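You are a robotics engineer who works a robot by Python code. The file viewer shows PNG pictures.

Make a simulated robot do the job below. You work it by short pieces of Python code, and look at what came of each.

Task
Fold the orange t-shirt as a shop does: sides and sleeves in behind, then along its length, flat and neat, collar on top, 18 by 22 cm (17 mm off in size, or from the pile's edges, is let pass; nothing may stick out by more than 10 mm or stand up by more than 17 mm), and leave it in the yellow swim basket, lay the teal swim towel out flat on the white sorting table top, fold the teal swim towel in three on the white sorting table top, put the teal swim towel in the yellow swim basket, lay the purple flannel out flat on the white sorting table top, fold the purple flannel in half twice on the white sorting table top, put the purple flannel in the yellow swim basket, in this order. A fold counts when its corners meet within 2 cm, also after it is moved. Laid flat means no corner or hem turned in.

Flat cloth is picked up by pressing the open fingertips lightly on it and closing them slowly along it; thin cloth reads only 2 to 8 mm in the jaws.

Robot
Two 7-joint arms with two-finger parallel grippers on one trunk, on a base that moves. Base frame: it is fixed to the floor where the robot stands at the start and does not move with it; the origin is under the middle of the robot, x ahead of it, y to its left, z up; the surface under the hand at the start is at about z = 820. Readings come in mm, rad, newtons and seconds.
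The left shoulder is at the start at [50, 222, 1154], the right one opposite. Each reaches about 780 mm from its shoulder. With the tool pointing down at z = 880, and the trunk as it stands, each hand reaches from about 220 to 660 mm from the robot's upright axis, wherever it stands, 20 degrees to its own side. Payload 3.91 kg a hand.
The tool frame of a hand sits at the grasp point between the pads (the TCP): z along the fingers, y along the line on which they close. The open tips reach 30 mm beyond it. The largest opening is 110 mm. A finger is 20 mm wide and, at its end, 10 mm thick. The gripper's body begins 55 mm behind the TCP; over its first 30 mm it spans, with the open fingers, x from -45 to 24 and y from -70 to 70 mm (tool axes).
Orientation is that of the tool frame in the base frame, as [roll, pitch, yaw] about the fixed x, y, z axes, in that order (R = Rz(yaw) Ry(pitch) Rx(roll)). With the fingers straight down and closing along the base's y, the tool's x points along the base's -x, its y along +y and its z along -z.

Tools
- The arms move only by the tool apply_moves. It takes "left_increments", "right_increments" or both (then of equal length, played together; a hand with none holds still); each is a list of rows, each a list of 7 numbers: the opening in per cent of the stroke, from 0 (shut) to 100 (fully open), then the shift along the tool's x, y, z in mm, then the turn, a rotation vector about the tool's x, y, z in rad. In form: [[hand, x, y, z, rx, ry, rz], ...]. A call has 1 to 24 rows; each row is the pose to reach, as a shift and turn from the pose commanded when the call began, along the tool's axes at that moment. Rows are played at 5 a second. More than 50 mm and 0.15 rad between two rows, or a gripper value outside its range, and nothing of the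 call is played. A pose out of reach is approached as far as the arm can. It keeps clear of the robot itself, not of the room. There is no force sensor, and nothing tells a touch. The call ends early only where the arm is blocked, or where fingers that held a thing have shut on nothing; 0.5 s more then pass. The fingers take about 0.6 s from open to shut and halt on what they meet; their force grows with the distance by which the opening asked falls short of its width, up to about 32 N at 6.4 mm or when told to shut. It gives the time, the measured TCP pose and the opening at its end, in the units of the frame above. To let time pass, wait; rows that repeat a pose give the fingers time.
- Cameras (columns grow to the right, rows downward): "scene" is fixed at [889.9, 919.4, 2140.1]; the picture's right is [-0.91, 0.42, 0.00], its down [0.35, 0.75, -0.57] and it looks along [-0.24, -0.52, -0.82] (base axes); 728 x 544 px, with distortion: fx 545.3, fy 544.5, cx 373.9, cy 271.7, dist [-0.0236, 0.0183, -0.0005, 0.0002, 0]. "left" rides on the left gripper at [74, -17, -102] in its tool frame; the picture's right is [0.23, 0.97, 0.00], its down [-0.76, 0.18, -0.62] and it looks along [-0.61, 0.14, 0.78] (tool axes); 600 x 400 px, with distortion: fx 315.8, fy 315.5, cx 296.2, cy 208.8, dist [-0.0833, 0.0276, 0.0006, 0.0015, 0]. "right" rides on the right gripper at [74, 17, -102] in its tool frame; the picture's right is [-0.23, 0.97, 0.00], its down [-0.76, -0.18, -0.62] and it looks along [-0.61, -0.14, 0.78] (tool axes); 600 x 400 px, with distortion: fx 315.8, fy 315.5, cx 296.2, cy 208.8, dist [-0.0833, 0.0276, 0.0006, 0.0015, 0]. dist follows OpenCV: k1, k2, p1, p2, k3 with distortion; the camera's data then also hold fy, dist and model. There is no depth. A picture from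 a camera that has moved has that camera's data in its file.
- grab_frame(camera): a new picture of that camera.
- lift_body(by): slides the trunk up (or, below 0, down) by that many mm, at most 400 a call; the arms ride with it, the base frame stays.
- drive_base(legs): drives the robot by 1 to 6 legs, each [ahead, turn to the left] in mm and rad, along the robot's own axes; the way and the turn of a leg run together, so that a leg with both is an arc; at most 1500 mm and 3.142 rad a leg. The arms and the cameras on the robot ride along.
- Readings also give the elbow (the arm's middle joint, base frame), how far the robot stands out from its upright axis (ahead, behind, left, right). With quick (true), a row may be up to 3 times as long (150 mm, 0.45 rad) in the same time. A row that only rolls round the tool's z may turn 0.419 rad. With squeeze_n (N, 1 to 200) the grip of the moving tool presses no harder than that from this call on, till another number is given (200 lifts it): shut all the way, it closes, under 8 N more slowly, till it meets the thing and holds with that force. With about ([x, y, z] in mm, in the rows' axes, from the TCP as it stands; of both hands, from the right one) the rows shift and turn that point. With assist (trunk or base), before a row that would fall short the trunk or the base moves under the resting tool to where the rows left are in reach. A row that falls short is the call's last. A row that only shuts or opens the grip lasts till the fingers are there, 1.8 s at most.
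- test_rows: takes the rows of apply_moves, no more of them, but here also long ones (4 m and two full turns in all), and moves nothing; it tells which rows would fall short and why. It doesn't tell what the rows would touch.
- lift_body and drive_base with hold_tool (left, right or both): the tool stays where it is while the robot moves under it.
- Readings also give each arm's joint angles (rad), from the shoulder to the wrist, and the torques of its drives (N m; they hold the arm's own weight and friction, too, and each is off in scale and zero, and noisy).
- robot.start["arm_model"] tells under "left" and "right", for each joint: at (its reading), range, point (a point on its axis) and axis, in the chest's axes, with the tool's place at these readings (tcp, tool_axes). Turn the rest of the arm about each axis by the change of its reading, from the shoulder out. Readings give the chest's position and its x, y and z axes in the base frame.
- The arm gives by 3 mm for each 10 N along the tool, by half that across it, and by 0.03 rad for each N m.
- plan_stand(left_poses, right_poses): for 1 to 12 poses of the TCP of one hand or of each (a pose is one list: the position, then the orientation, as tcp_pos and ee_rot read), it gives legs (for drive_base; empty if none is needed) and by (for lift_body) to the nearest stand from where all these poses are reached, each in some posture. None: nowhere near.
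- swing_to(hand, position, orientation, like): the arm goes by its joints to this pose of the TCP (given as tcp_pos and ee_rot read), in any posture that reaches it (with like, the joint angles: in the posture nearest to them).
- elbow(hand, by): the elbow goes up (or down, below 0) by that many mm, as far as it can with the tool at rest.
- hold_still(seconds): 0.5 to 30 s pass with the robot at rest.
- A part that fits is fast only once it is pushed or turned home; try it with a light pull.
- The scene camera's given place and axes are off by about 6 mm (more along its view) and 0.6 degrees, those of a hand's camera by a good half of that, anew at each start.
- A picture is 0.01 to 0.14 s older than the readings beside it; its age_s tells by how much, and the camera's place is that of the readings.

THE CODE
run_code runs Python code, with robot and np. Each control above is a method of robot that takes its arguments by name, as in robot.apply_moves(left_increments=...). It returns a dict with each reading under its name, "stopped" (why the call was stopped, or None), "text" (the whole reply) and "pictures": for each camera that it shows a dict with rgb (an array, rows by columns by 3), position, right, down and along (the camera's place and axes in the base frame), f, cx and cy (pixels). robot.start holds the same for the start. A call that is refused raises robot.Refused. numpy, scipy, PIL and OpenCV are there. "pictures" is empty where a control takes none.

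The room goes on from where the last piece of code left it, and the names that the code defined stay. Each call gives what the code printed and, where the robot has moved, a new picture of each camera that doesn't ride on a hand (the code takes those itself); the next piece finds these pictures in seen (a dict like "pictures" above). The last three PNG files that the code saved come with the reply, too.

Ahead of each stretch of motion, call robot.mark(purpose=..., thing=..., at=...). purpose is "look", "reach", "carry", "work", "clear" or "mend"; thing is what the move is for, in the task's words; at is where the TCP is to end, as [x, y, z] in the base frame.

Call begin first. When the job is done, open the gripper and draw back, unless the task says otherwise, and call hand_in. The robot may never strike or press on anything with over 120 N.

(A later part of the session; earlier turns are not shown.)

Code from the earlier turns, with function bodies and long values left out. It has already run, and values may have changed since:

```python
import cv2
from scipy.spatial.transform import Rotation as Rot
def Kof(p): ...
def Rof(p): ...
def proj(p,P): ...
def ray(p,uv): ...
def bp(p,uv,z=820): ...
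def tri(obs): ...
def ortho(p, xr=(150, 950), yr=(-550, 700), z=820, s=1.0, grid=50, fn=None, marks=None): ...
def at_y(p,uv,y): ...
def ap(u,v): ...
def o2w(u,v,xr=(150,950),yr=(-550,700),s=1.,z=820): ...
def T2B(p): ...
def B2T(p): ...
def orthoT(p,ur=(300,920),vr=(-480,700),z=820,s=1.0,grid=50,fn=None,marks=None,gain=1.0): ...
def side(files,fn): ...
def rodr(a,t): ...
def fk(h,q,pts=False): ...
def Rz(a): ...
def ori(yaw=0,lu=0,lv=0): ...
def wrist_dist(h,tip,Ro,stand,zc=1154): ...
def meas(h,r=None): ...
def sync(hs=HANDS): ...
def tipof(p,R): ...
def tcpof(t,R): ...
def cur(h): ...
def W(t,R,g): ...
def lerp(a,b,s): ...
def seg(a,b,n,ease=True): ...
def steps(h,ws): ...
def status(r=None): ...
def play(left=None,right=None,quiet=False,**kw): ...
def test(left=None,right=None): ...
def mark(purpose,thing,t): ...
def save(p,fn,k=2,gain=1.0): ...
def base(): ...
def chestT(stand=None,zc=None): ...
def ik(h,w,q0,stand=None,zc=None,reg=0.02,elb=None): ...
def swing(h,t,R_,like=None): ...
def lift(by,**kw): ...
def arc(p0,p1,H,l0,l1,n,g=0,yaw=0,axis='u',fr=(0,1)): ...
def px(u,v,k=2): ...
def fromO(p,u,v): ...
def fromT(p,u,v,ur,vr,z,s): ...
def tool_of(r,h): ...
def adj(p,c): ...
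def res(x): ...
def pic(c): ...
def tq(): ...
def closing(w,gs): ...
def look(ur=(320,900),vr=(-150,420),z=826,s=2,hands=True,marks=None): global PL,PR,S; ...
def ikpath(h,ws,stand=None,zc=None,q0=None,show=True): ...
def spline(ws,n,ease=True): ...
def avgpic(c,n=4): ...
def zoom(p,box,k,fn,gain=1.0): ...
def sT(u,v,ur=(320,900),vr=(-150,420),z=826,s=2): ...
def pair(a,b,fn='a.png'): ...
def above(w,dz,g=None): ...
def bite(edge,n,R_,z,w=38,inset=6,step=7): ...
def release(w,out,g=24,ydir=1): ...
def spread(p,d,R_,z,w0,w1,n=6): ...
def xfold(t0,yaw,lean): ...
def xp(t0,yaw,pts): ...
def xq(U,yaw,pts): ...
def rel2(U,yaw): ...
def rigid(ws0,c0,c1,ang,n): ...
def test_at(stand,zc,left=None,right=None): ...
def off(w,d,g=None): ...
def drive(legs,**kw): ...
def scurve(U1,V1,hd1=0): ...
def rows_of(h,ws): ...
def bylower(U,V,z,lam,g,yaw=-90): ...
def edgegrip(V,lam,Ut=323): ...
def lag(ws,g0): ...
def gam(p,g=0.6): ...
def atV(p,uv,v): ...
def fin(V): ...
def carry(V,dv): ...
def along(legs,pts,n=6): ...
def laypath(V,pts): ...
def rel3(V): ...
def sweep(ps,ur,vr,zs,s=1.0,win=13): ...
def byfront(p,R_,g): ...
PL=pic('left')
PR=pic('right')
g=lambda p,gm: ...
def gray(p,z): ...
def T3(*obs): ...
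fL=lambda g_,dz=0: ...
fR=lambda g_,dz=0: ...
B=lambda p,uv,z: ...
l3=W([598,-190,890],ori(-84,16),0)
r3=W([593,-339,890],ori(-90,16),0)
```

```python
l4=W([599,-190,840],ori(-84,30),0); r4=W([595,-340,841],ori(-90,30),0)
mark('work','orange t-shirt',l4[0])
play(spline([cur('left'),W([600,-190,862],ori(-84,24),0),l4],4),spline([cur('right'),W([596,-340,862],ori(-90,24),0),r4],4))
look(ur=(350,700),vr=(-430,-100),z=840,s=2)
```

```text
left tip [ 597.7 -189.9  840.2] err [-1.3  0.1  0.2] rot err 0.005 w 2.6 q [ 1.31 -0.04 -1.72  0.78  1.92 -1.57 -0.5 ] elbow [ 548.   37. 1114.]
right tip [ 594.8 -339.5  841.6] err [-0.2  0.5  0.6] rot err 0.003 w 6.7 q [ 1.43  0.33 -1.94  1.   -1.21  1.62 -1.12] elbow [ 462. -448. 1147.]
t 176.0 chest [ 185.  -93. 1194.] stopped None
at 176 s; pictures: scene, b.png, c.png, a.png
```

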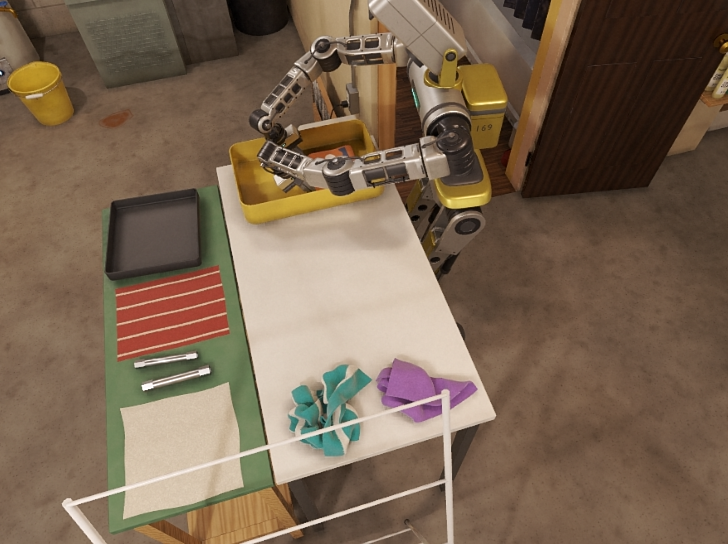

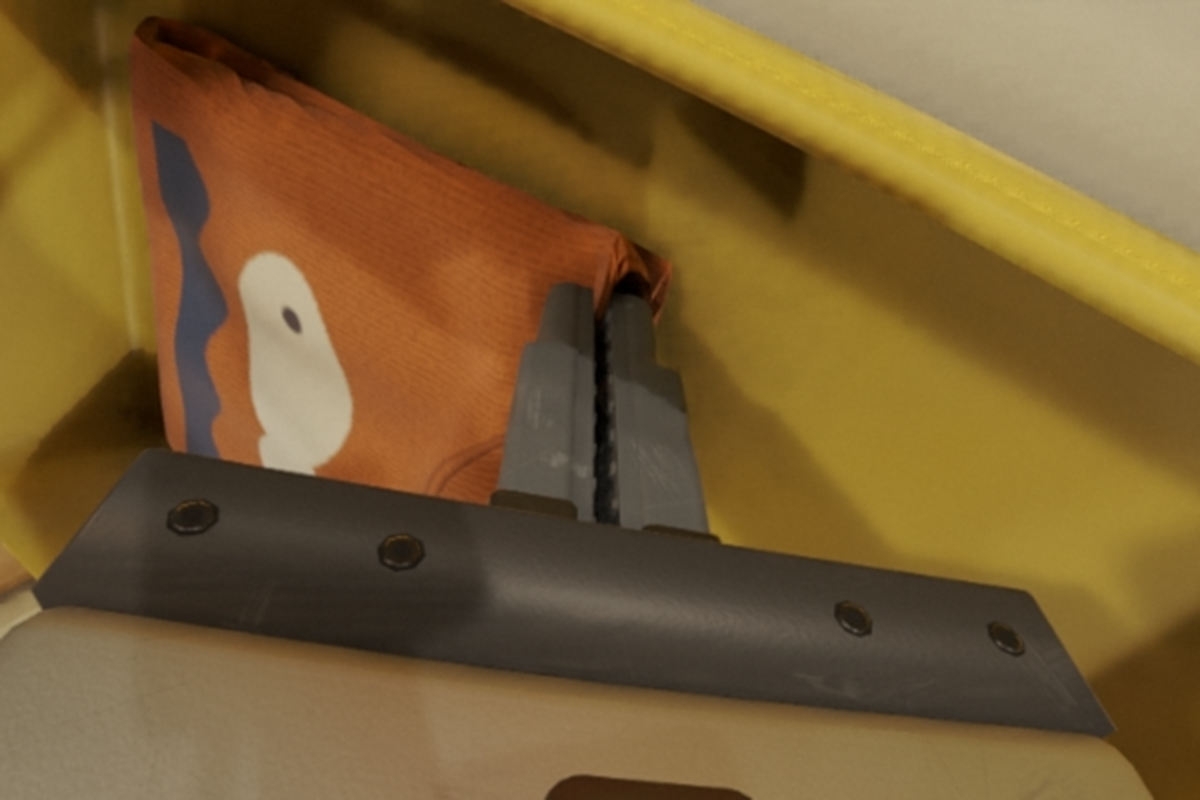

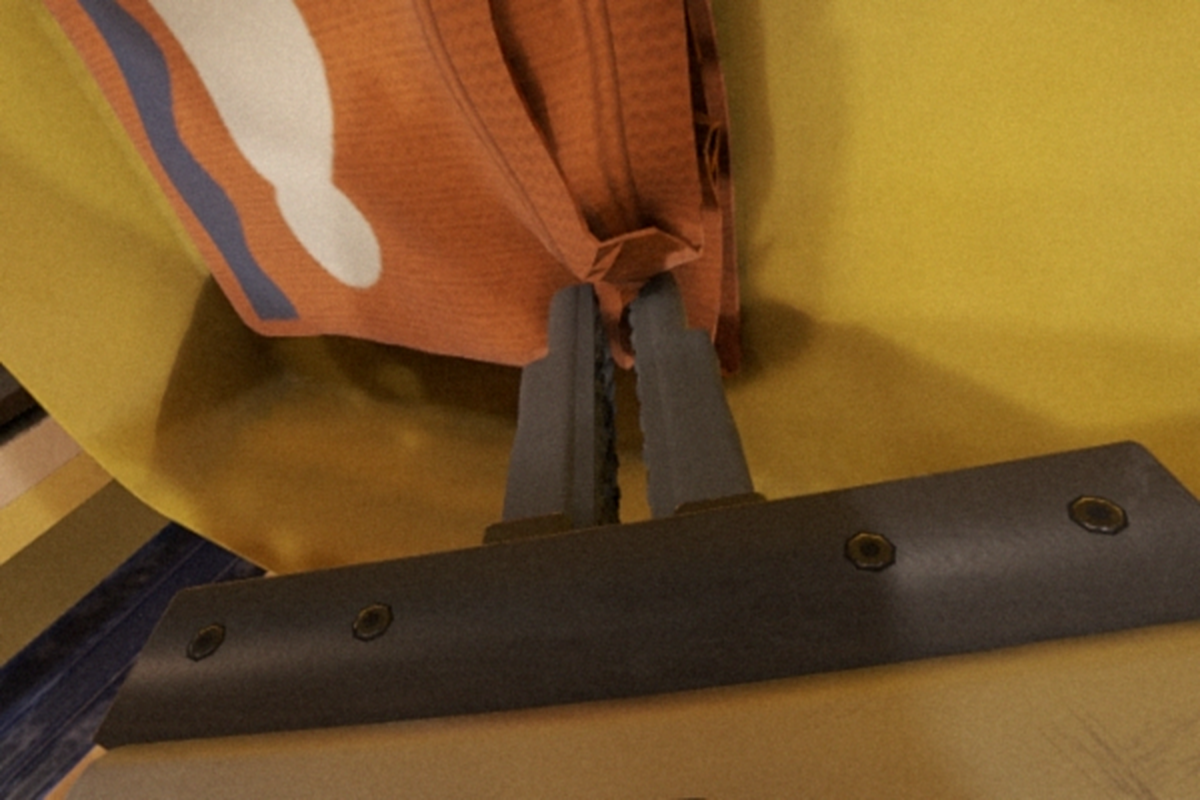

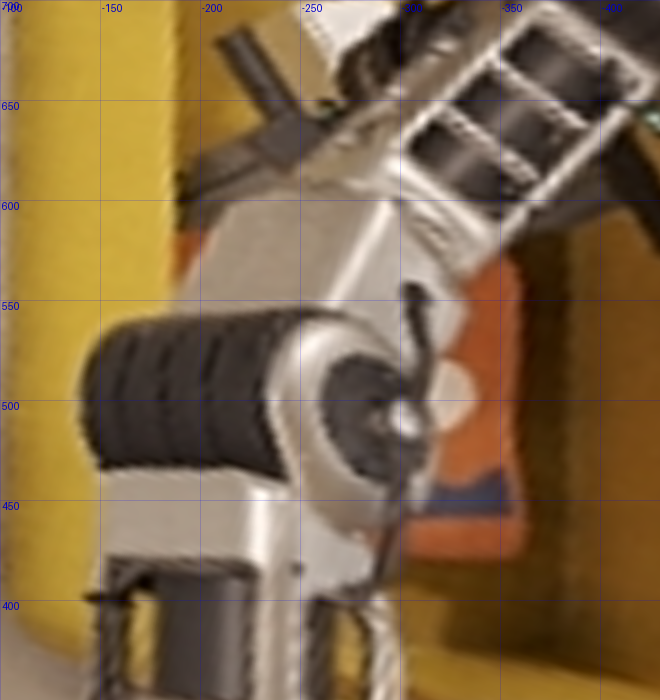

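```python
def unroll(N,yaw):
    out=[]
    for g_,lam,dz in ((12,25,1),(22,18,1),(34,11,0),(46,5,-2),(50,2,-1)):
        R_=ori(yaw,lam); y=R_[:,1]*np.sign(R_[0,1]); out.append(W(np.array(N)+[0,0,dz]+y*g_/2,R_,g_))
    return out
L_=lag(unroll([597.5,-190,841],-84),8); R_=lag(unroll([592,-340,842.5],-90),10)
L_[-1]=above(L_[-1],4); R_[-1]=above(R_[-1],4)
el=W([590,-190,900],ori(-88,0),50); er=W([590,-342,900],ori(-90,0),50)
L_+=[above(L_[-1],18)]; R_+=[above(R_[-1],18)]
L_+=seg(L_[-1],el,2); R_+=seg(R_[-1],er,2)
print(steps('left',L_),steps('right',R_))
mark('clear','orange t-shirt',el[0])
play(L_,R_)
PLa=avgpic('left',3); PRa=avgpic('right',3); save(g(PLa,.8),'b.png'); save(PRa,'c.png')
pair(dict(p=g(PLa,.7),ur=(400,660),vr=(-390,-150),z=843,s=3,grid=20),dict(p=PRa,ur=(400,660),vr=(-390,-250),z=843,s=3,grid=20),'a.png')
```

```text
(np.float64(25.665943731327946), 0.1221730476396031) (np.float64(23.390825458258256), 0.12217304763960311)
left tip [ 589.3 -190.   900.1] err [-0.7  0.   0.1] rot err 0.004 w 50.3 q [ 1.6   0.13 -1.85  1.54  1.61 -1.3   0.04] elbow [ 569.   87. 1197.]
right tip [ 589.7 -341.8  900.3] err [-0.3  0.2  0.3] rot err 0.004 w 49.6 q [ 1.71  0.7  -2.    1.78 -1.54  1.22 -0.7 ] elbow [ 401. -538. 1218.]
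t 178.2 chest [ 185.  -93. 1194.] stopped None
at 178 s; pictures: scene, b.png, c.png, a.png
```

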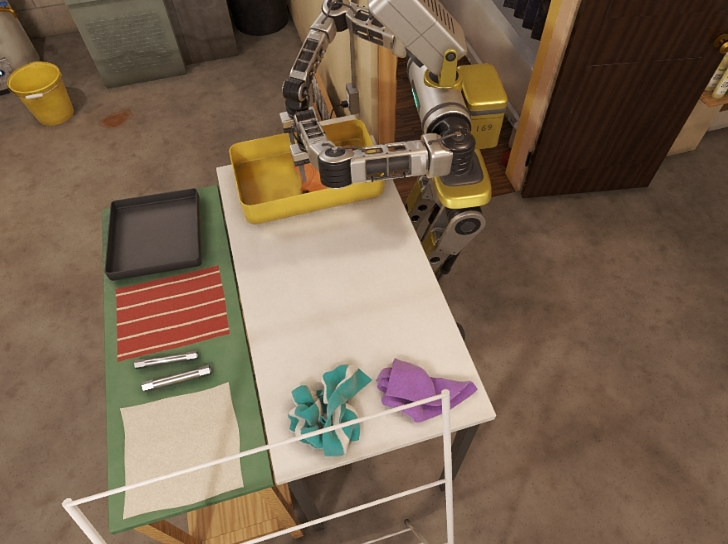

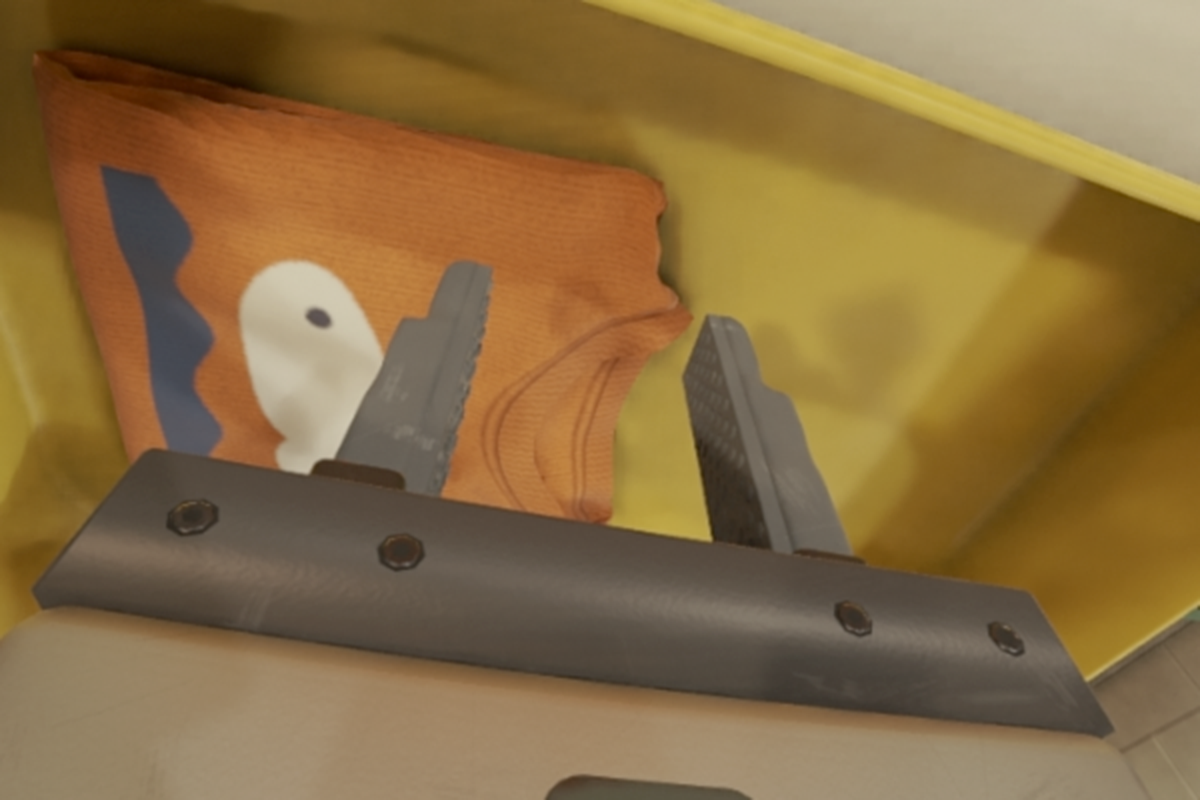

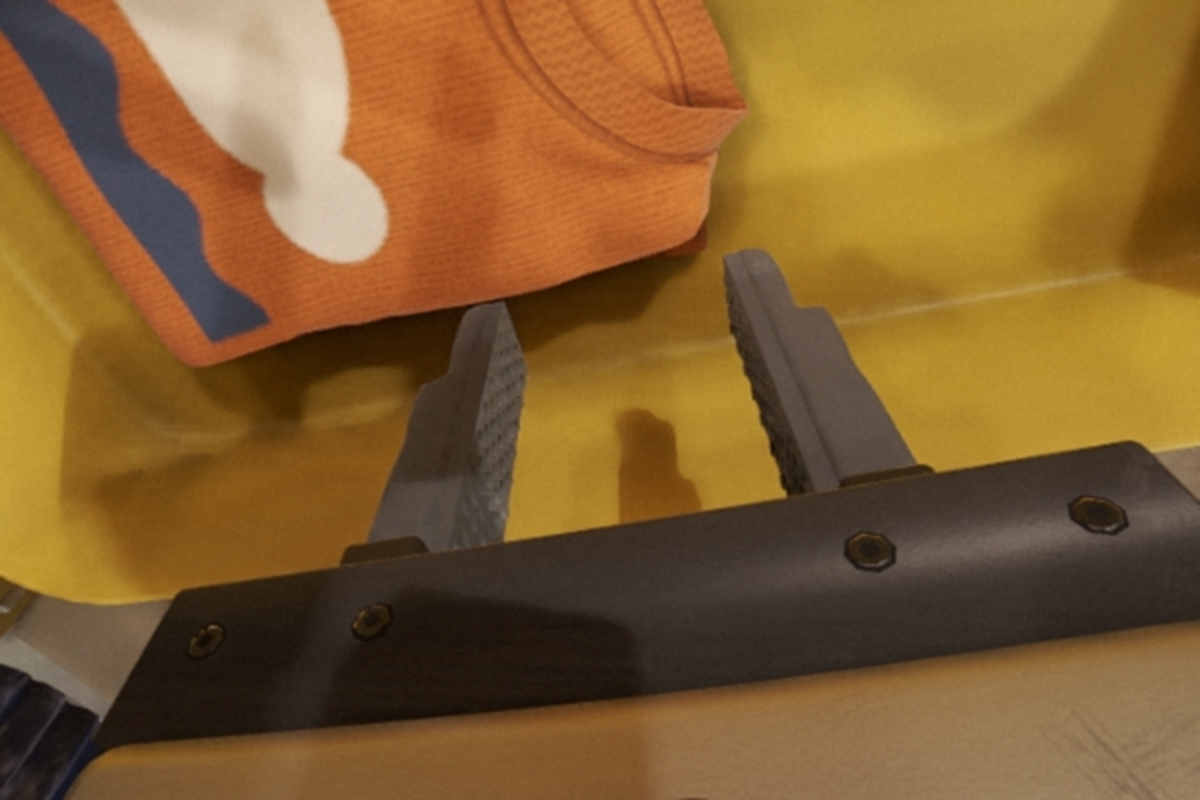

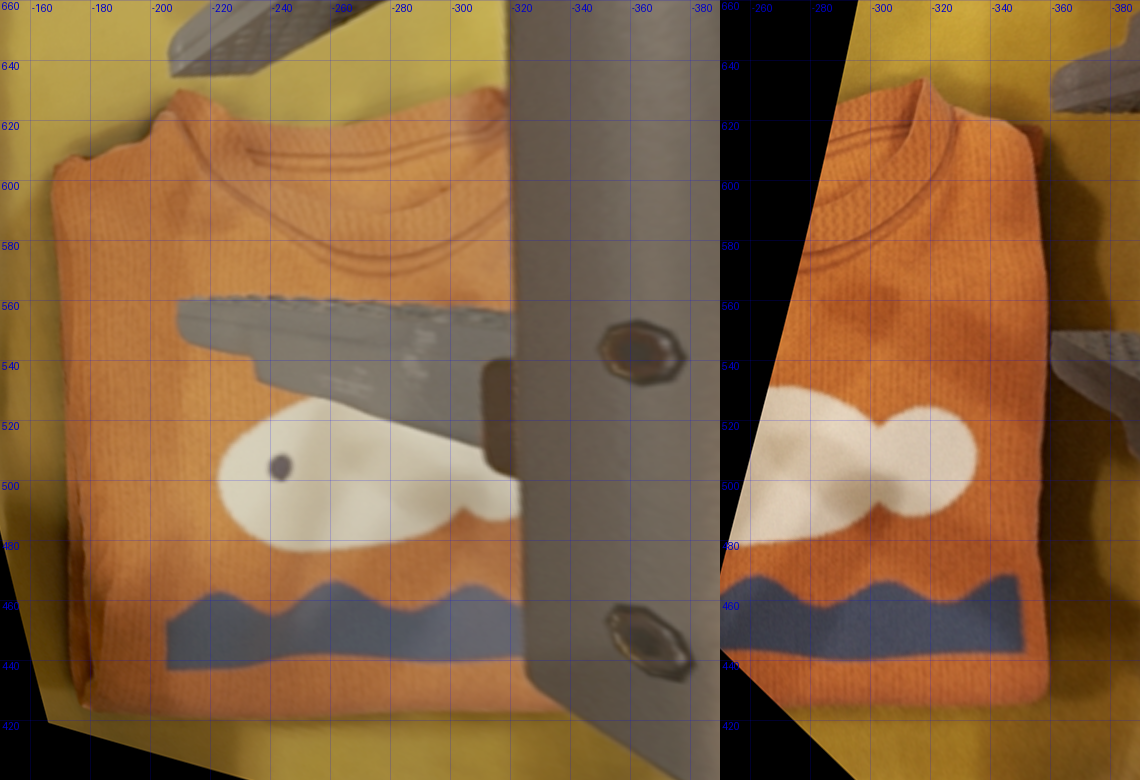

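```python
PLa=avgpic('left',6); PRa=avgpic('right',6)
zoom(g(PLa,.65),(270,70,370,190),9,'b.png'); zoom(g(PRa,.8),(300,20,400,140),9,'c.png')
```

```text
at 178 s; pictures: b.png, c.png
```

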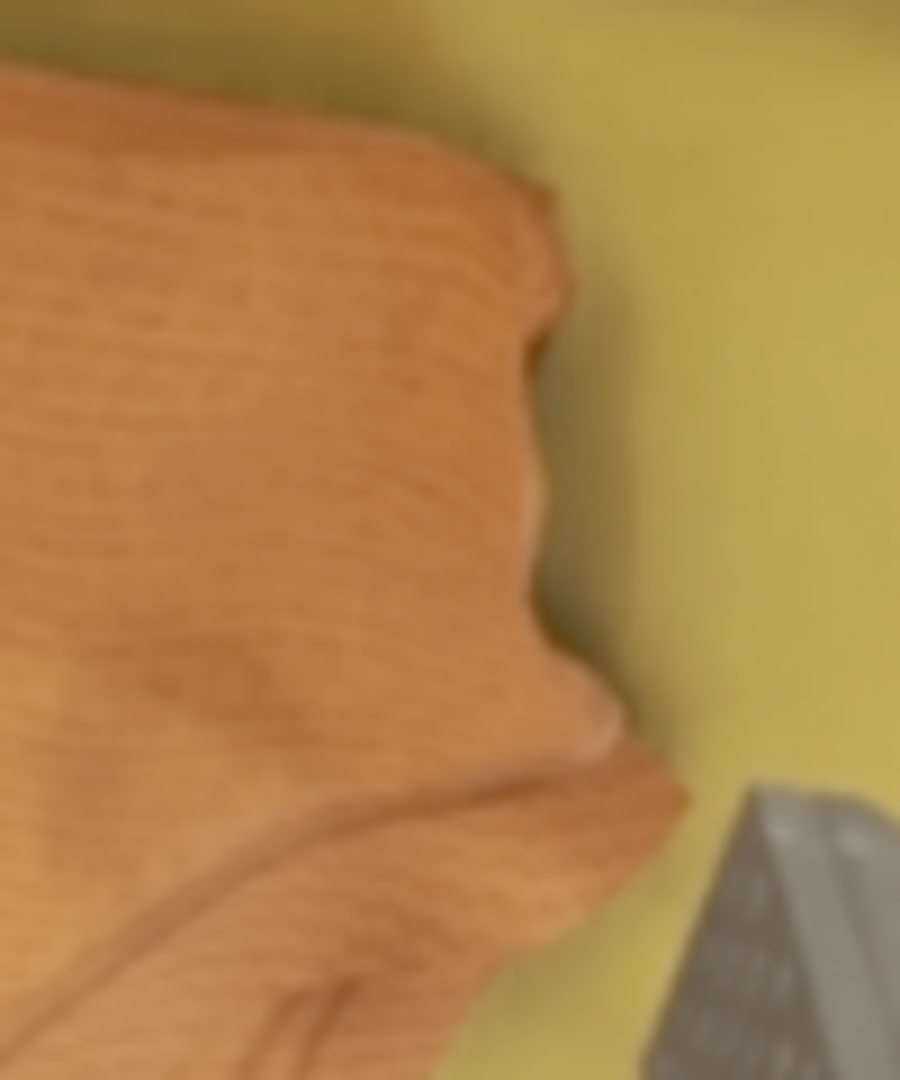

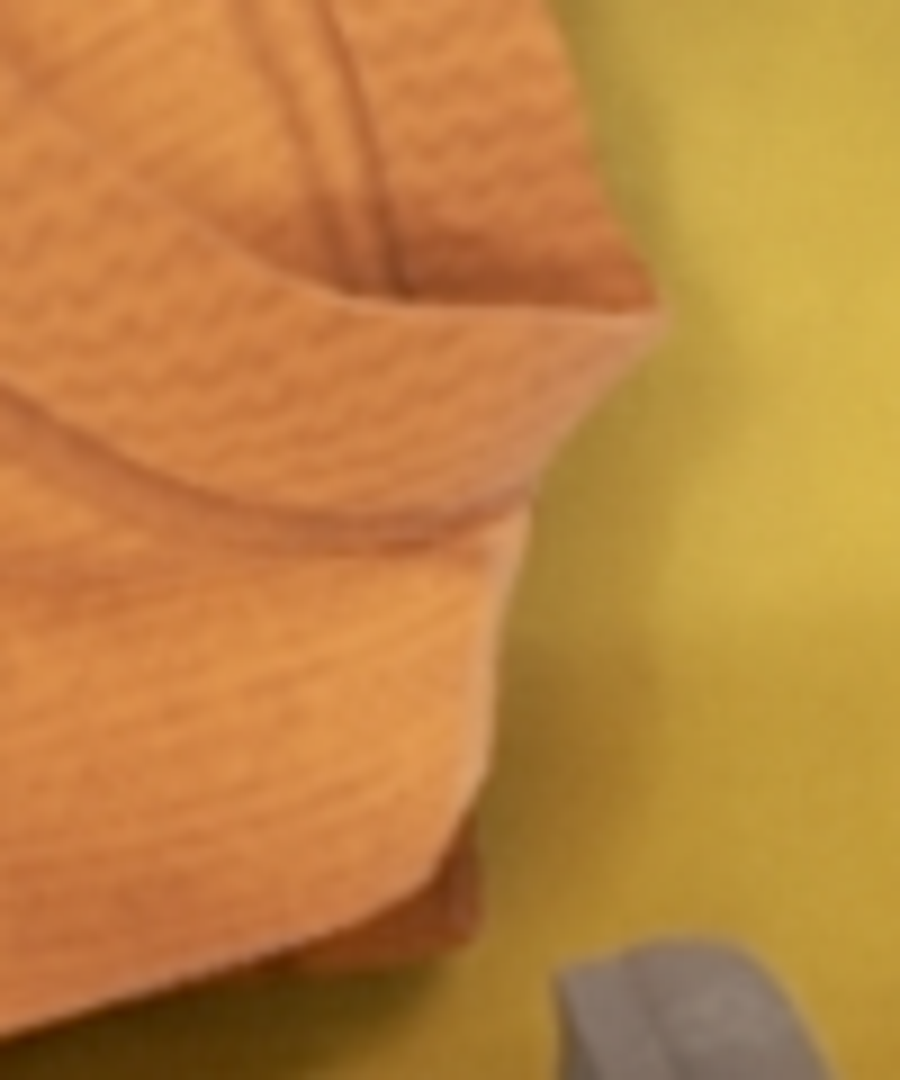

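```python
PL_hi,PR_hi=PLa,PRa
el=W([628,-190,880],ori(-88,24),70); er=W([640,-342,880],ori(-90,26),70)
L_=seg(cur('left'),el,4); R_=seg(cur('right'),er,4)
print(steps('left',L_),steps('right',R_))
r=test(L_,R_)
if 'every row' in r['text']:
    mark('look','orange t-shirt',el[0])
    play(L_,R_)
    PLa=avgpic('left',5); PRa=avgpic('right',5)
    zoom(g(PLa,.65),(220,70,380,230),7,'b.png'); zoom(g(PRa,.8),(220,20,380,180),7,'c.png')
```

```text
(np.float64(16.682881449782514), 0.126407926529136) (np.float64(20.34434563762395), 0.13694192040656405)
every row is in reach
left tip [ 626.9 -190.9  880.1] err [-1.1 -0.9  0.1] rot err 0.005 w 69.6 q [ 1.41 -0.03 -1.73  0.82  1.92 -1.58 -0.54] elbow [ 557.   40. 1144.]
right tip [ 638.9 -341.3  879.4] err [-1.1  0.7 -0.6] rot err 0.003 w 69.6 q [ 1.5   0.25 -1.95  0.83 -1.18  1.66 -1.21] elbow [ 475. -426. 1167.]
t 179.4 chest [ 185.  -94. 1194.] stopped None
at 179 s; pictures: scene, b.png, c.png
```

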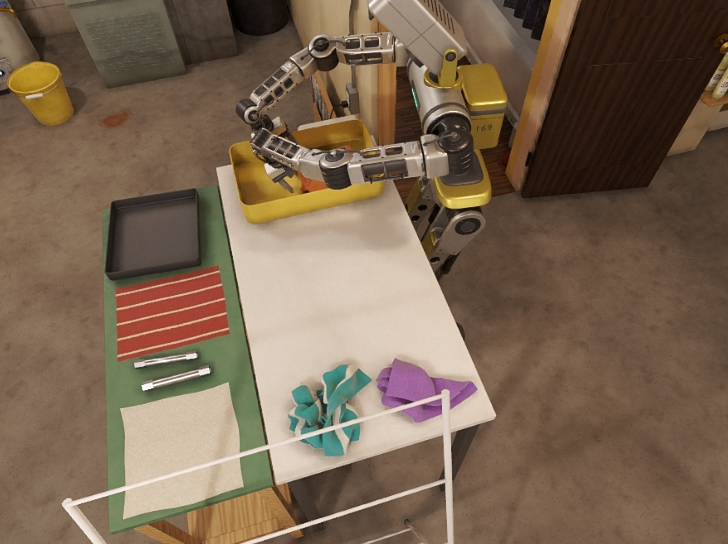

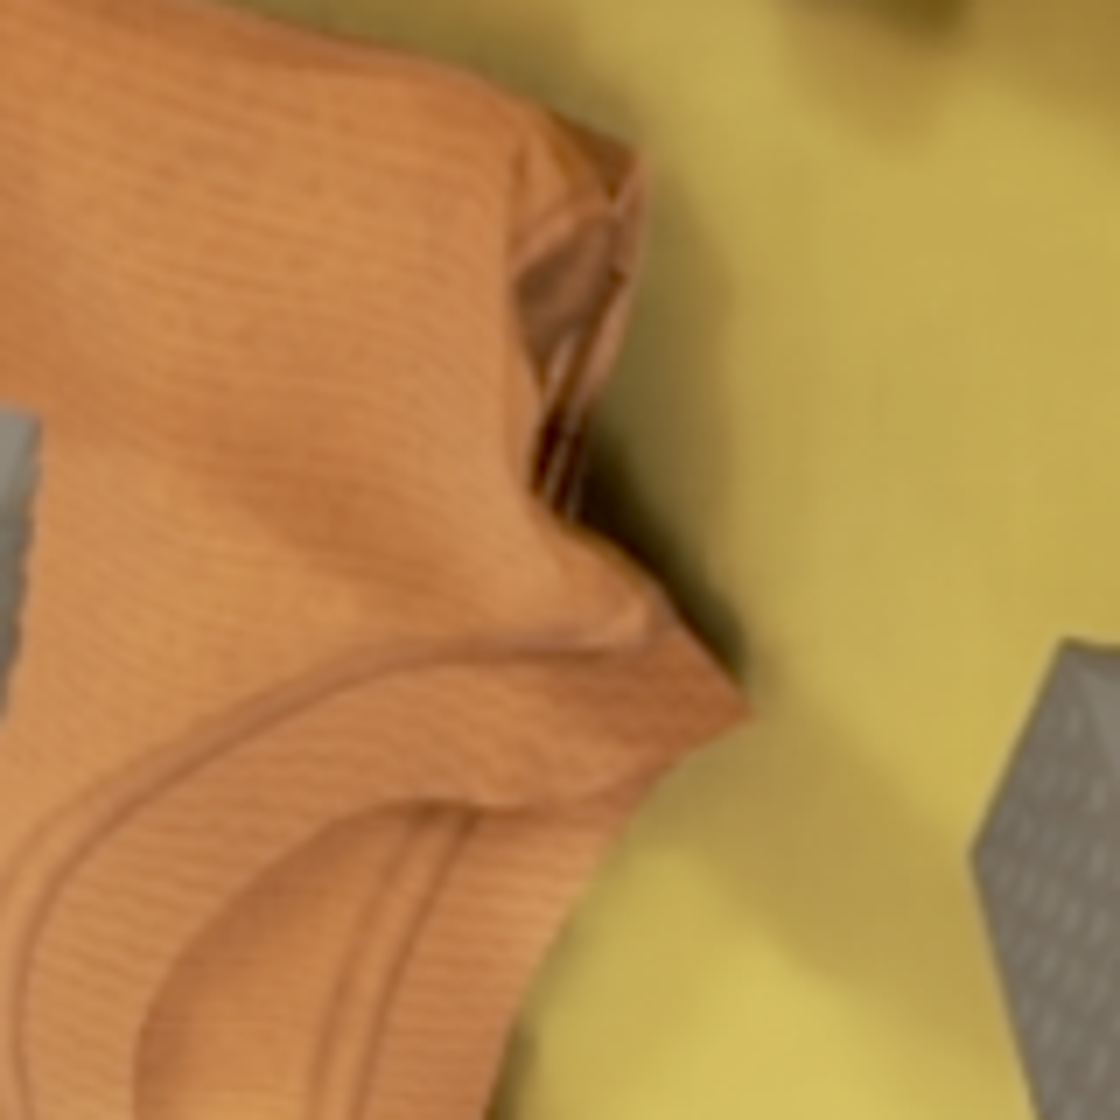

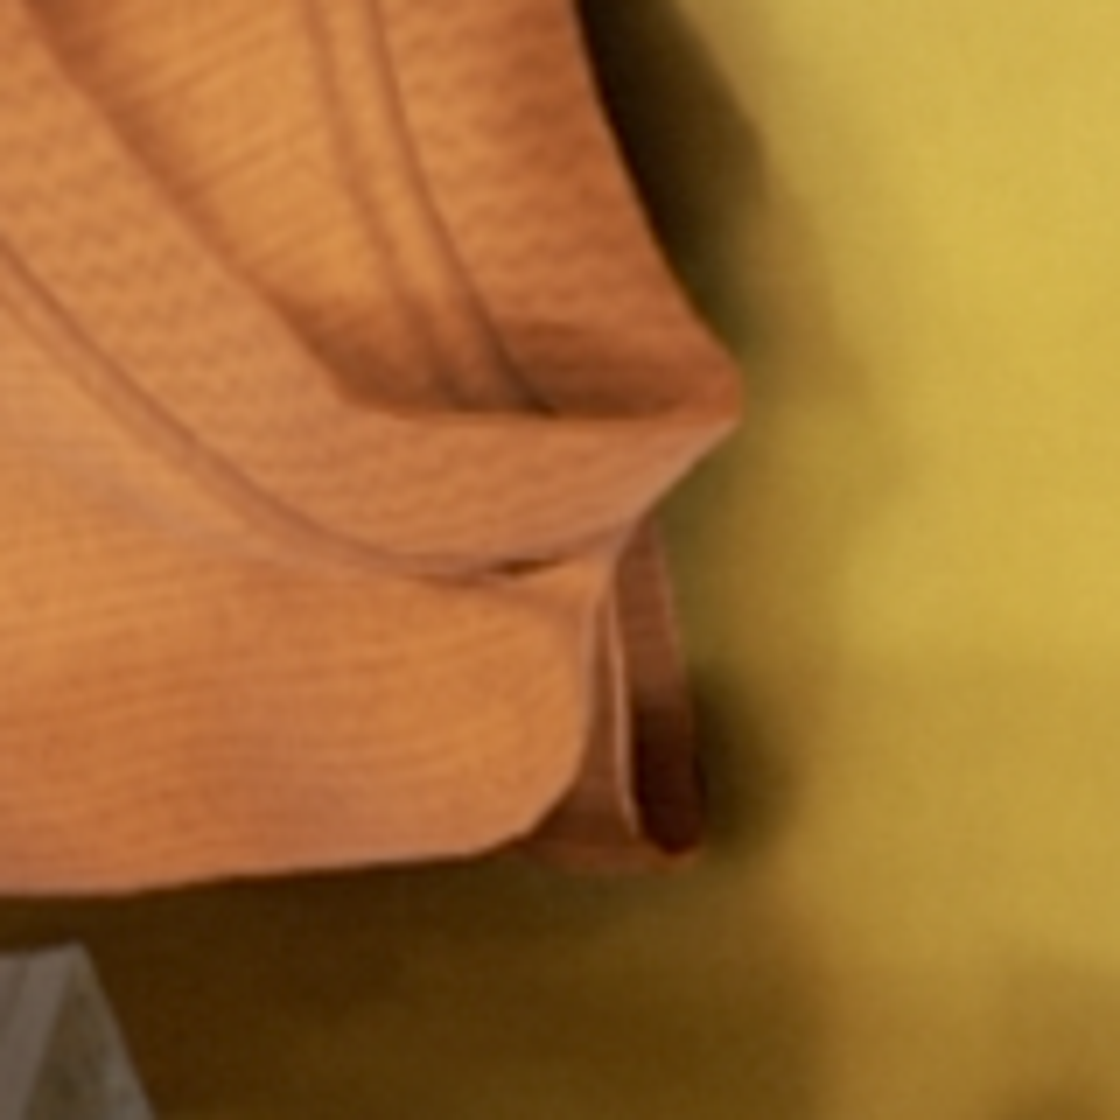

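```python
def Z(box,k,u,v): return (box[0]+(u+0.5)/k-0.5, box[1]+(v+0.5)/k-0.5)
def T3z(a,b):
    X,e=tri([a,b]); return B2T(X).round(1),np.round(e,1)
bl=((270,70),9); br=((300,20),9); al=((220,70),7); ar=((220,20),7)
for nm,p1,u1,p2,u2,b1,b2 in [('tip L',PL_hi,(692,800),PLa,(755,712),bl,al),('HPS L',PL_hi,(610,735),PLa,(640,610),bl,al),('crest L',PL_hi,(535,560),PLa,(512,460),bl,al),
   ('hem L',PL_hi,(550,185),PLa,(645,155),bl,al),('corner L',PL_hi,(572,290),PLa,(610,205),bl,al),
   ('tip R',PR_hi,(668,315),PRa,(742,410),br,ar),('HPS R',PR_hi,(528,505),PRa,(615,555),br,ar),('crest R',PR_hi,(488,770),PRa,(580,770),br,ar),('hem R',PR_hi,(478,935),PRa,(645,840),br,ar),('collar top R',PR_hi,(340,295),PRa,(340,395),br,ar)]:
    print(nm,T3z((p1,Z(b1[0],b1[1],*u1)),(p2,Z(b2[0],b2[1],*u2))))
def sweep(A_,B_,ur,vr,zs=np.arange(822,866,1.0),step=10,sig=10):
    sc=[]
    for z in zs:
        im=[]
        for p in (A_,B_):
            a=orthoT(p,ur=ur,vr=vr,z=z,s=2).astype(np.float32).sum(2); a=cv2.GaussianBlur(a,(0,0),1.2); im.append(a-cv2.GaussianBlur(a,(0,0),8))
        f=lambda x: cv2.GaussianBlur(x,(0,0),sig)
        sc.append(f(im[0]*im[1])/np.sqrt(f(im[0]**2)*f(im[1]**2)+1e-3))
    sc=np.array(sc); zb=zs[sc.argmax(0)]; q=sc.max(0)
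    js=range(0,zb.shape[1],2*step)
    print('V   ',' '.join('%4d'%(vr[1]-j/2) for j in js))
    for i in range(0,zb.shape[0],2*step): print('%4d'%(ur[1]-i/2),' '.join(('%4d'%zb[i,j]) if q[i,j]>0.55 else '   .' for j in js))
sweep(PL_hi,PLa,(430,640),(-300,-170)); sweep(PR_hi,PRa,(430,640),(-365,-285))
```

```text
tip L (array([ 634.8, -215.8,  829.7]), array([0.1, 0.1]))
HPS L (array([ 623.4, -206.7,  839.4]), array([0.7, 0.7]))
crest L (array([ 611.2, -192.2,  849. ]), array([0.8, 0.8]))
hem L (array([ 607.8, -172.4,  826.3]), array([0.1, 0.1]))
corner L (array([ 609.5, -174.9,  837.5]), array([0.9, 0.9]))
tip R (array([ 635.5, -319.4,  837.5]), array([0.1, 0.1]))
HPS R (array([ 624.7, -328.2,  841.9]), array([0., 0.]))
crest R (array([ 619.7, -344. ,  846.2]), array([0.4, 0.4]))
hem R (array([ 618.3, -358.4,  836. ]), array([1.4, 1.4]))
collar top R (array([ 613.6, -309.4,  856.4]), array([0., 0.]))
V    -170 -180 -190 -200 -210 -220 -230 -240 -250 -260 -270 -280 -290
 640  865  834  824  827  826  826    .    .  827  828    .  832  830
 630  830  825  825  831  829    .    .    .    .    .    .  828  832
 620  825  824  823  836  834  839    .    .    .    .    .  828  832
 610  831  847  846  846  845  843    .  834  834  835  836  836    .
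 600  832  847  847  846  845  845  845    .    .  836  836  836  848
 590  842  844  844  845  845  847  847  848  847    .    .  848  848
 580  845  845  848  848  848    .  848  849  849  849  849  849  849
 570  847  849    .  848    .  838  838  838    .  848  848  849  849
 560  824  839    .    .    .  837  838  839  840  844  847  849    .
 550  843  842    .    .    .    .    .    .    .    .    .    .    .
 540  843  842  849  847    .    .  826  851  856  858    .    .    .
 530  837  838  850  848  848  850  850  849  858  858  860  865    .
 520  822  822  851  849  850  850  850  850  858  858  862  865    .
 510  822  822  852  850  850  850  850  850  850  859    .  865    .
 500  844  842  853  852  850  850  851  850  849    .    .    .    .
 490  843  853  855    .  850  850  850  849  847  844  843  845  847
 480  822  823  854    .    .  850  850  849  846  844  843  845  846
 470  830  830  853  851  849  849  849  848  846  844  843  844  848
 460  822  827  851  850  849  849  849  847  845  844  845  847  848
 450  833  853  852  851  851  850  848  846  845  845  846  849  850
 440  830  832  843  851  851  851  849  847  845  845  847  849  850
V    -285 -295 -305 -315 -325 -335 -345 -355
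 640    .    .  827  834  840  839  825  832
 630    .    .    .  850  841  841  838  832
 620    .    .  857  856  844  844  846  847
 610    .    .  853  854  851  846  847  848
 600  847  848  850  851  851  851  846  844
 590  848  849  850  850  850  865  846  839
 580  849  849  850  849    .  864  848  841
 570  849  849    .    .    .  863  851  839
 560    .    .  860    .    .    .  851  845
 550    .    .    .    .    .    .  850  836
 540  844    .    .  845  845    .  848  845
 530  844  845  845  845  844  845  845  842
 520  844  845  845  845  845  845  844  841
 510  844  845  845  845  845  845  843  840
 500  846  847  847  845  844  844  843  840
 490  846  847  847  845  844  844  843  841
 480  846  846  847  846  845  847  842  839
 470  848  848  848  847  846  847  847  836
 460  848  848  848  847  847  847  847  844
 450  850  850  850  849  849  849  850  840
 440  850  850  850  849  849  849  849  836
at 179 s; pictures: none, as the robot has not moved
```

```python
def twopt(N,F,lv=0):
    """pose with the near finger's inner tip edge at N and the far one's at F"""
    N=np.array(N,float); F=np.array(F,float); d=F-N; g_=np.linalg.norm(d)
    yaw=-90+np.degrees(np.arctan2(d[1],d[0])); lam=np.degrees(np.arcsin(-d[2]/g_))
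    R0_=ori(yaw); x=R0_[:,0]; y=R0_[:,1]
    R_=Rot.from_rotvec(np.radians(lam)*x).as_matrix()@R0_
    if R_[2,1]*d[2]<0: R_=Rot.from_rotvec(-np.radians(lam)*x).as_matrix()@R0_
    R_=Rot.from_rotvec(-np.radians(lv)*R_[:,1]).as_matrix()@R_
    return W((N+F)/2,R_,g_)
NL=(562,-207,835.5); NR=(562,-327,835.0)
ll=twopt(NL,(625.5,-209,827.0),4); lr=twopt(NR,(626.5,-324,827.5),-4)
for w in (ll,lr): print(w[0],w[2],w[1].round(2))
L_=spline([cur('left'),above(ll,32),above(ll,14)],4); R_=spline([cur('right'),above(lr,36),above(lr,18)],4)
print(steps('left',L_),steps('right',R_))
r=test(L_+[ll],R_+[lr])
if 'every row' in r['text']:
    mark('work','orange t-shirt',ll[0])
    play(L_+[above(ll,5),ll],R_+[above(lr,6),lr])
    PLa=avgpic('left',3); PRa=avgpic('right',3); save(g(PLa,.7),'b.png'); save(g(PRa,.85),'c.png')
```

```text
[ 593.75 -208.    831.25] 64.0975818576645 [[ 0.02  0.99 -0.13]
 [ 1.   -0.03 -0.07]
 [-0.07 -0.13 -0.99]]
[ 594.25 -325.5   831.25] 65.00384604006135 [[-0.04  0.99 -0.12]
 [ 1.    0.05  0.06]
 [ 0.07 -0.12 -0.99]]
(np.float64(20.055213130279817), 0.10485714044276337) (np.float64(22.99067305045965), 0.11797723191821644)
every row is in reach
left tip [ 592.9 -208.6  831.6] err [-0.9 -0.6  0.4] rot err 0.008 w 63.6 q [ 1.41  0.08 -1.85  1.29  1.65 -1.22 -0.23] elbow [ 563.   71. 1142.]
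right tip [ 594.2 -325.1  831.8] err [-0.1  0.4  0.5] rot err 0.005 w 65.5 q [ 1.54  0.58 -2.01  1.55 -1.45  1.15 -0.87] elbow [ 425. -511. 1177.]
t 181.2 chest [ 185.  -93. 1194.] stopped None
at 181 s; pictures: scene, b.png, c.png
```

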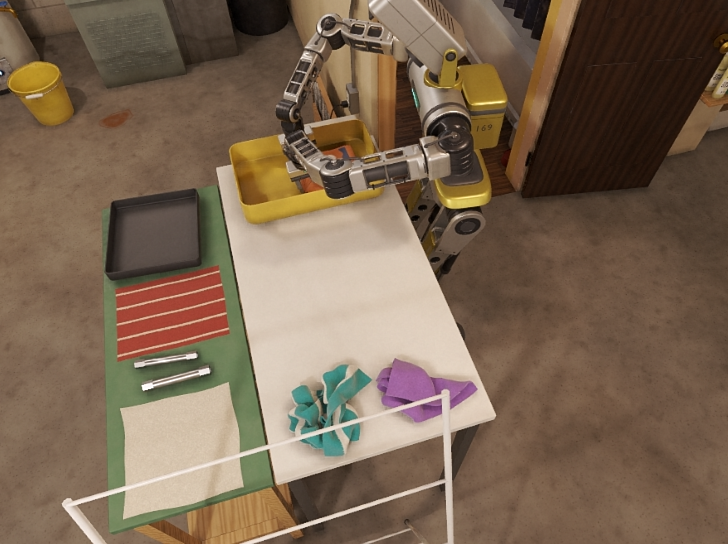

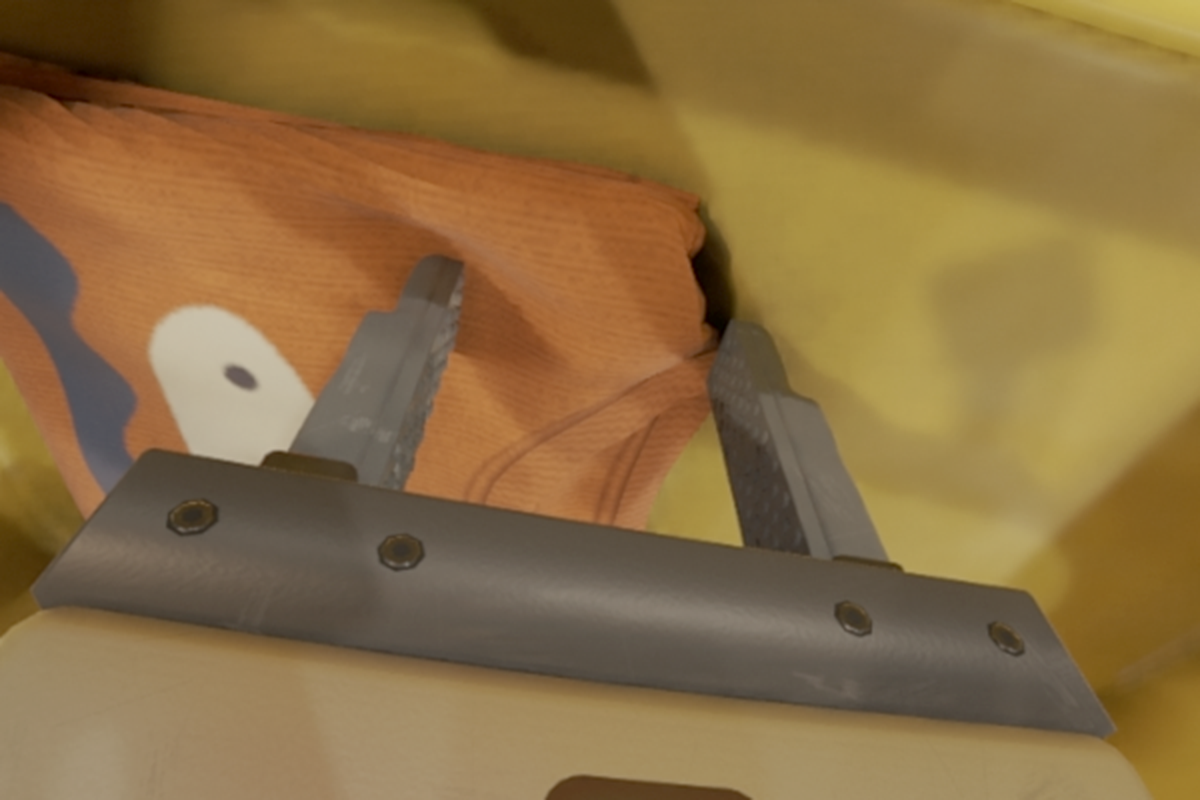

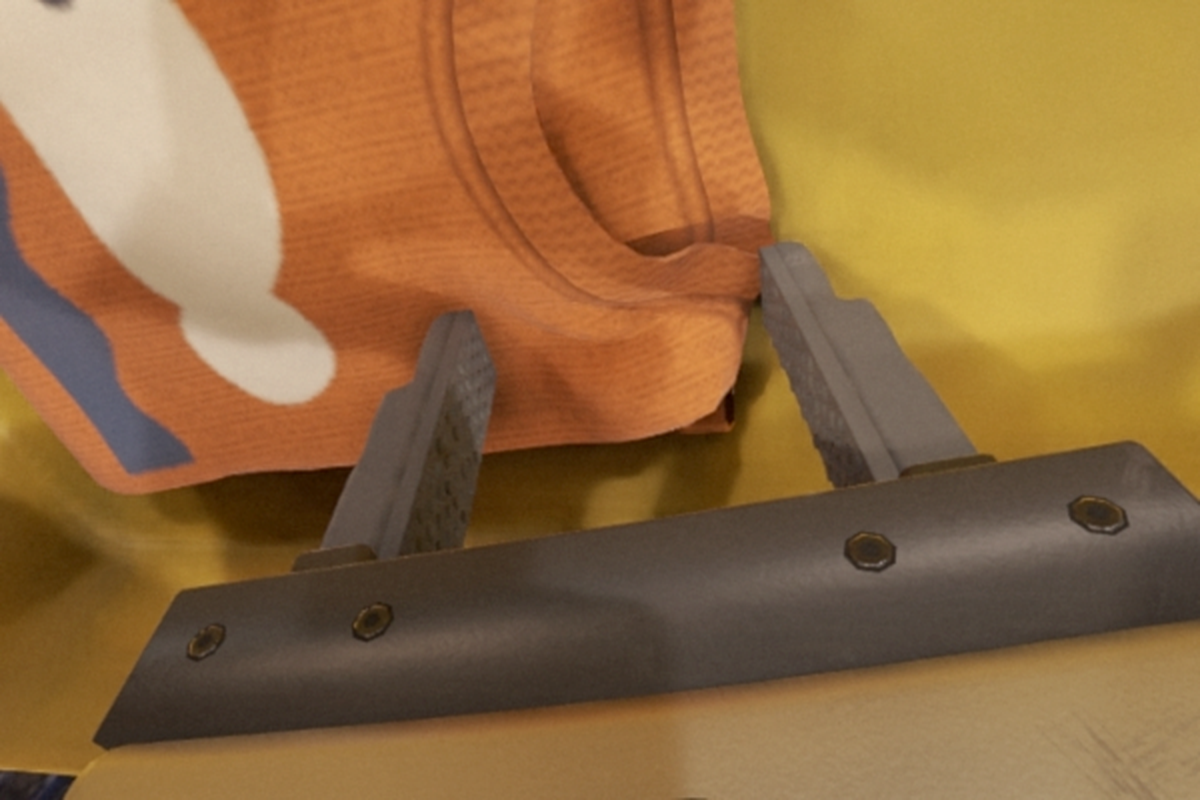

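```python
NL=(562,-207,833.3); NR=(562,-327,832.8)
L_=lag([twopt(NL,(625.5+d,-209+0.15*d,825.6),4) for d in (0,5,10,15)],64); R_=lag([twopt(NR,(626.5+d,-324-0.1*d,825.8),-4) for d in (0,5,10,15)],65)
play(L_,R_)
PLa=avgpic('left',3); PRa=avgpic('right',3); save(g(PLa,.7),'b.png'); save(g(PRa,.85),'c.png')
```

```text
left tip [ 600.3 -207.1  830.4] err [-0.9 -0.2  1. ] rot err 0.003 w 79.2 q [ 1.43  0.09 -1.88  1.31  1.63 -1.17 -0.18] elbow [ 563.   74. 1147.]
right tip [ 601.1 -325.7  830.6] err [-0.7  0.5  1.3] rot err 0.006 w 79.5 q [ 1.53  0.58 -2.    1.54 -1.47  1.13 -0.85] elbow [ 425. -511. 1177.]
t 182.4 chest [ 185.  -93. 1195.] stopped None
at 183 s; pictures: scene, b.png, c.png
```

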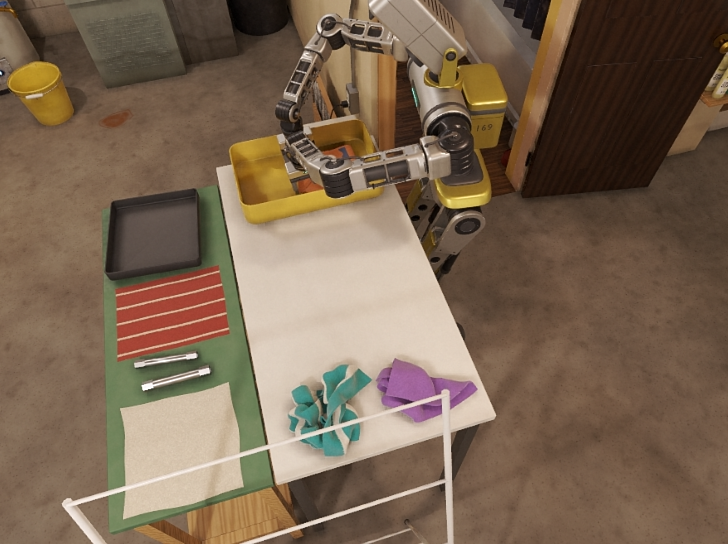

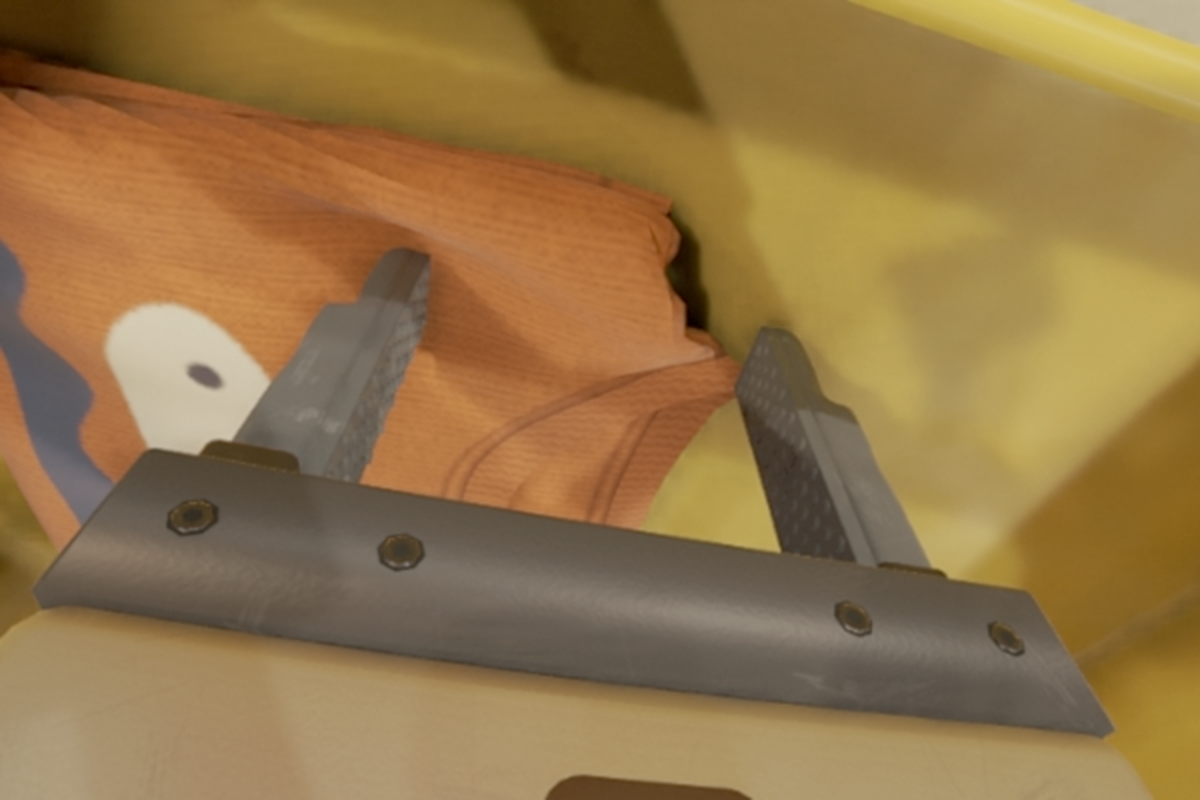

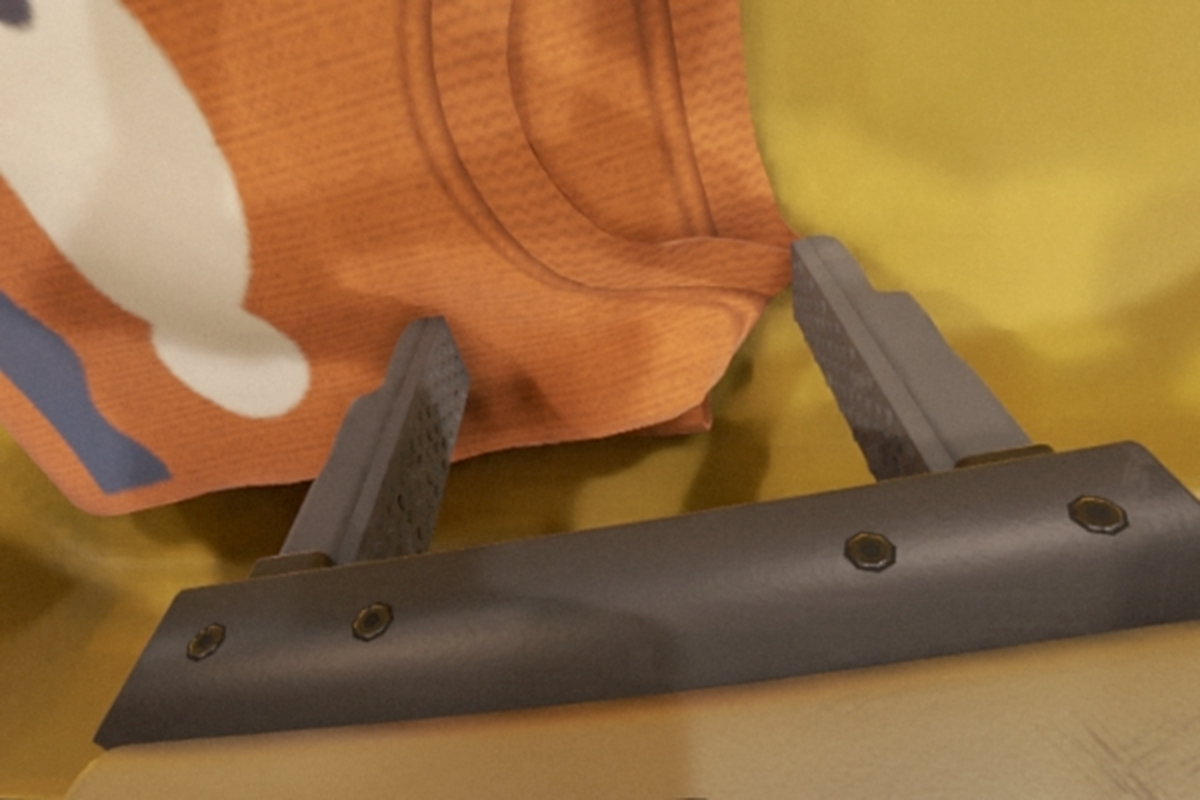

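```python
cl,cr=cur('left'),cur('right')
el=W([575,-190,905],ori(-88,0),80); er=W([580,-342,905],ori(-90,0),80)
L_=[above(cl,8),above(cl,25)]; R_=[above(cr,8),above(cr,25)]
L_+=seg(L_[-1],el,3); R_+=seg(R_[-1],er,3)
mark('clear','orange t-shirt',el[0])
play(L_,R_)
PLa=avgpic('left',4); PRa=avgpic('right',4); save(g(PLa,.8),'b.png'); save(PRa,'c.png')
pair(dict(p=g(PLa,.7),ur=(400,660),vr=(-390,-150),z=840,s=3,grid=20),dict(p=PRa,ur=(400,660),vr=(-390,-250),z=840,s=3,grid=20),'a.png')
```

```text
left tip [ 574.4 -189.4  905.1] err [-0.6  0.6  0.1] rot err 0.005 w 79.2 q [ 1.63  0.13 -1.86  1.6   1.62 -1.29  0.09] elbow [ 568.   87. 1205.]
right tip [ 579.6 -342.1  905.4] err [-0.4 -0.1  0.4] rot err 0.004 w 79.5 q [ 1.74  0.72 -2.02  1.83 -1.53  1.22 -0.67] elbow [ 395. -542. 1224.]
t 184.2 chest [ 185.  -93. 1193.] stopped None
at 184 s; pictures: scene, b.png, c.png, a.png
```

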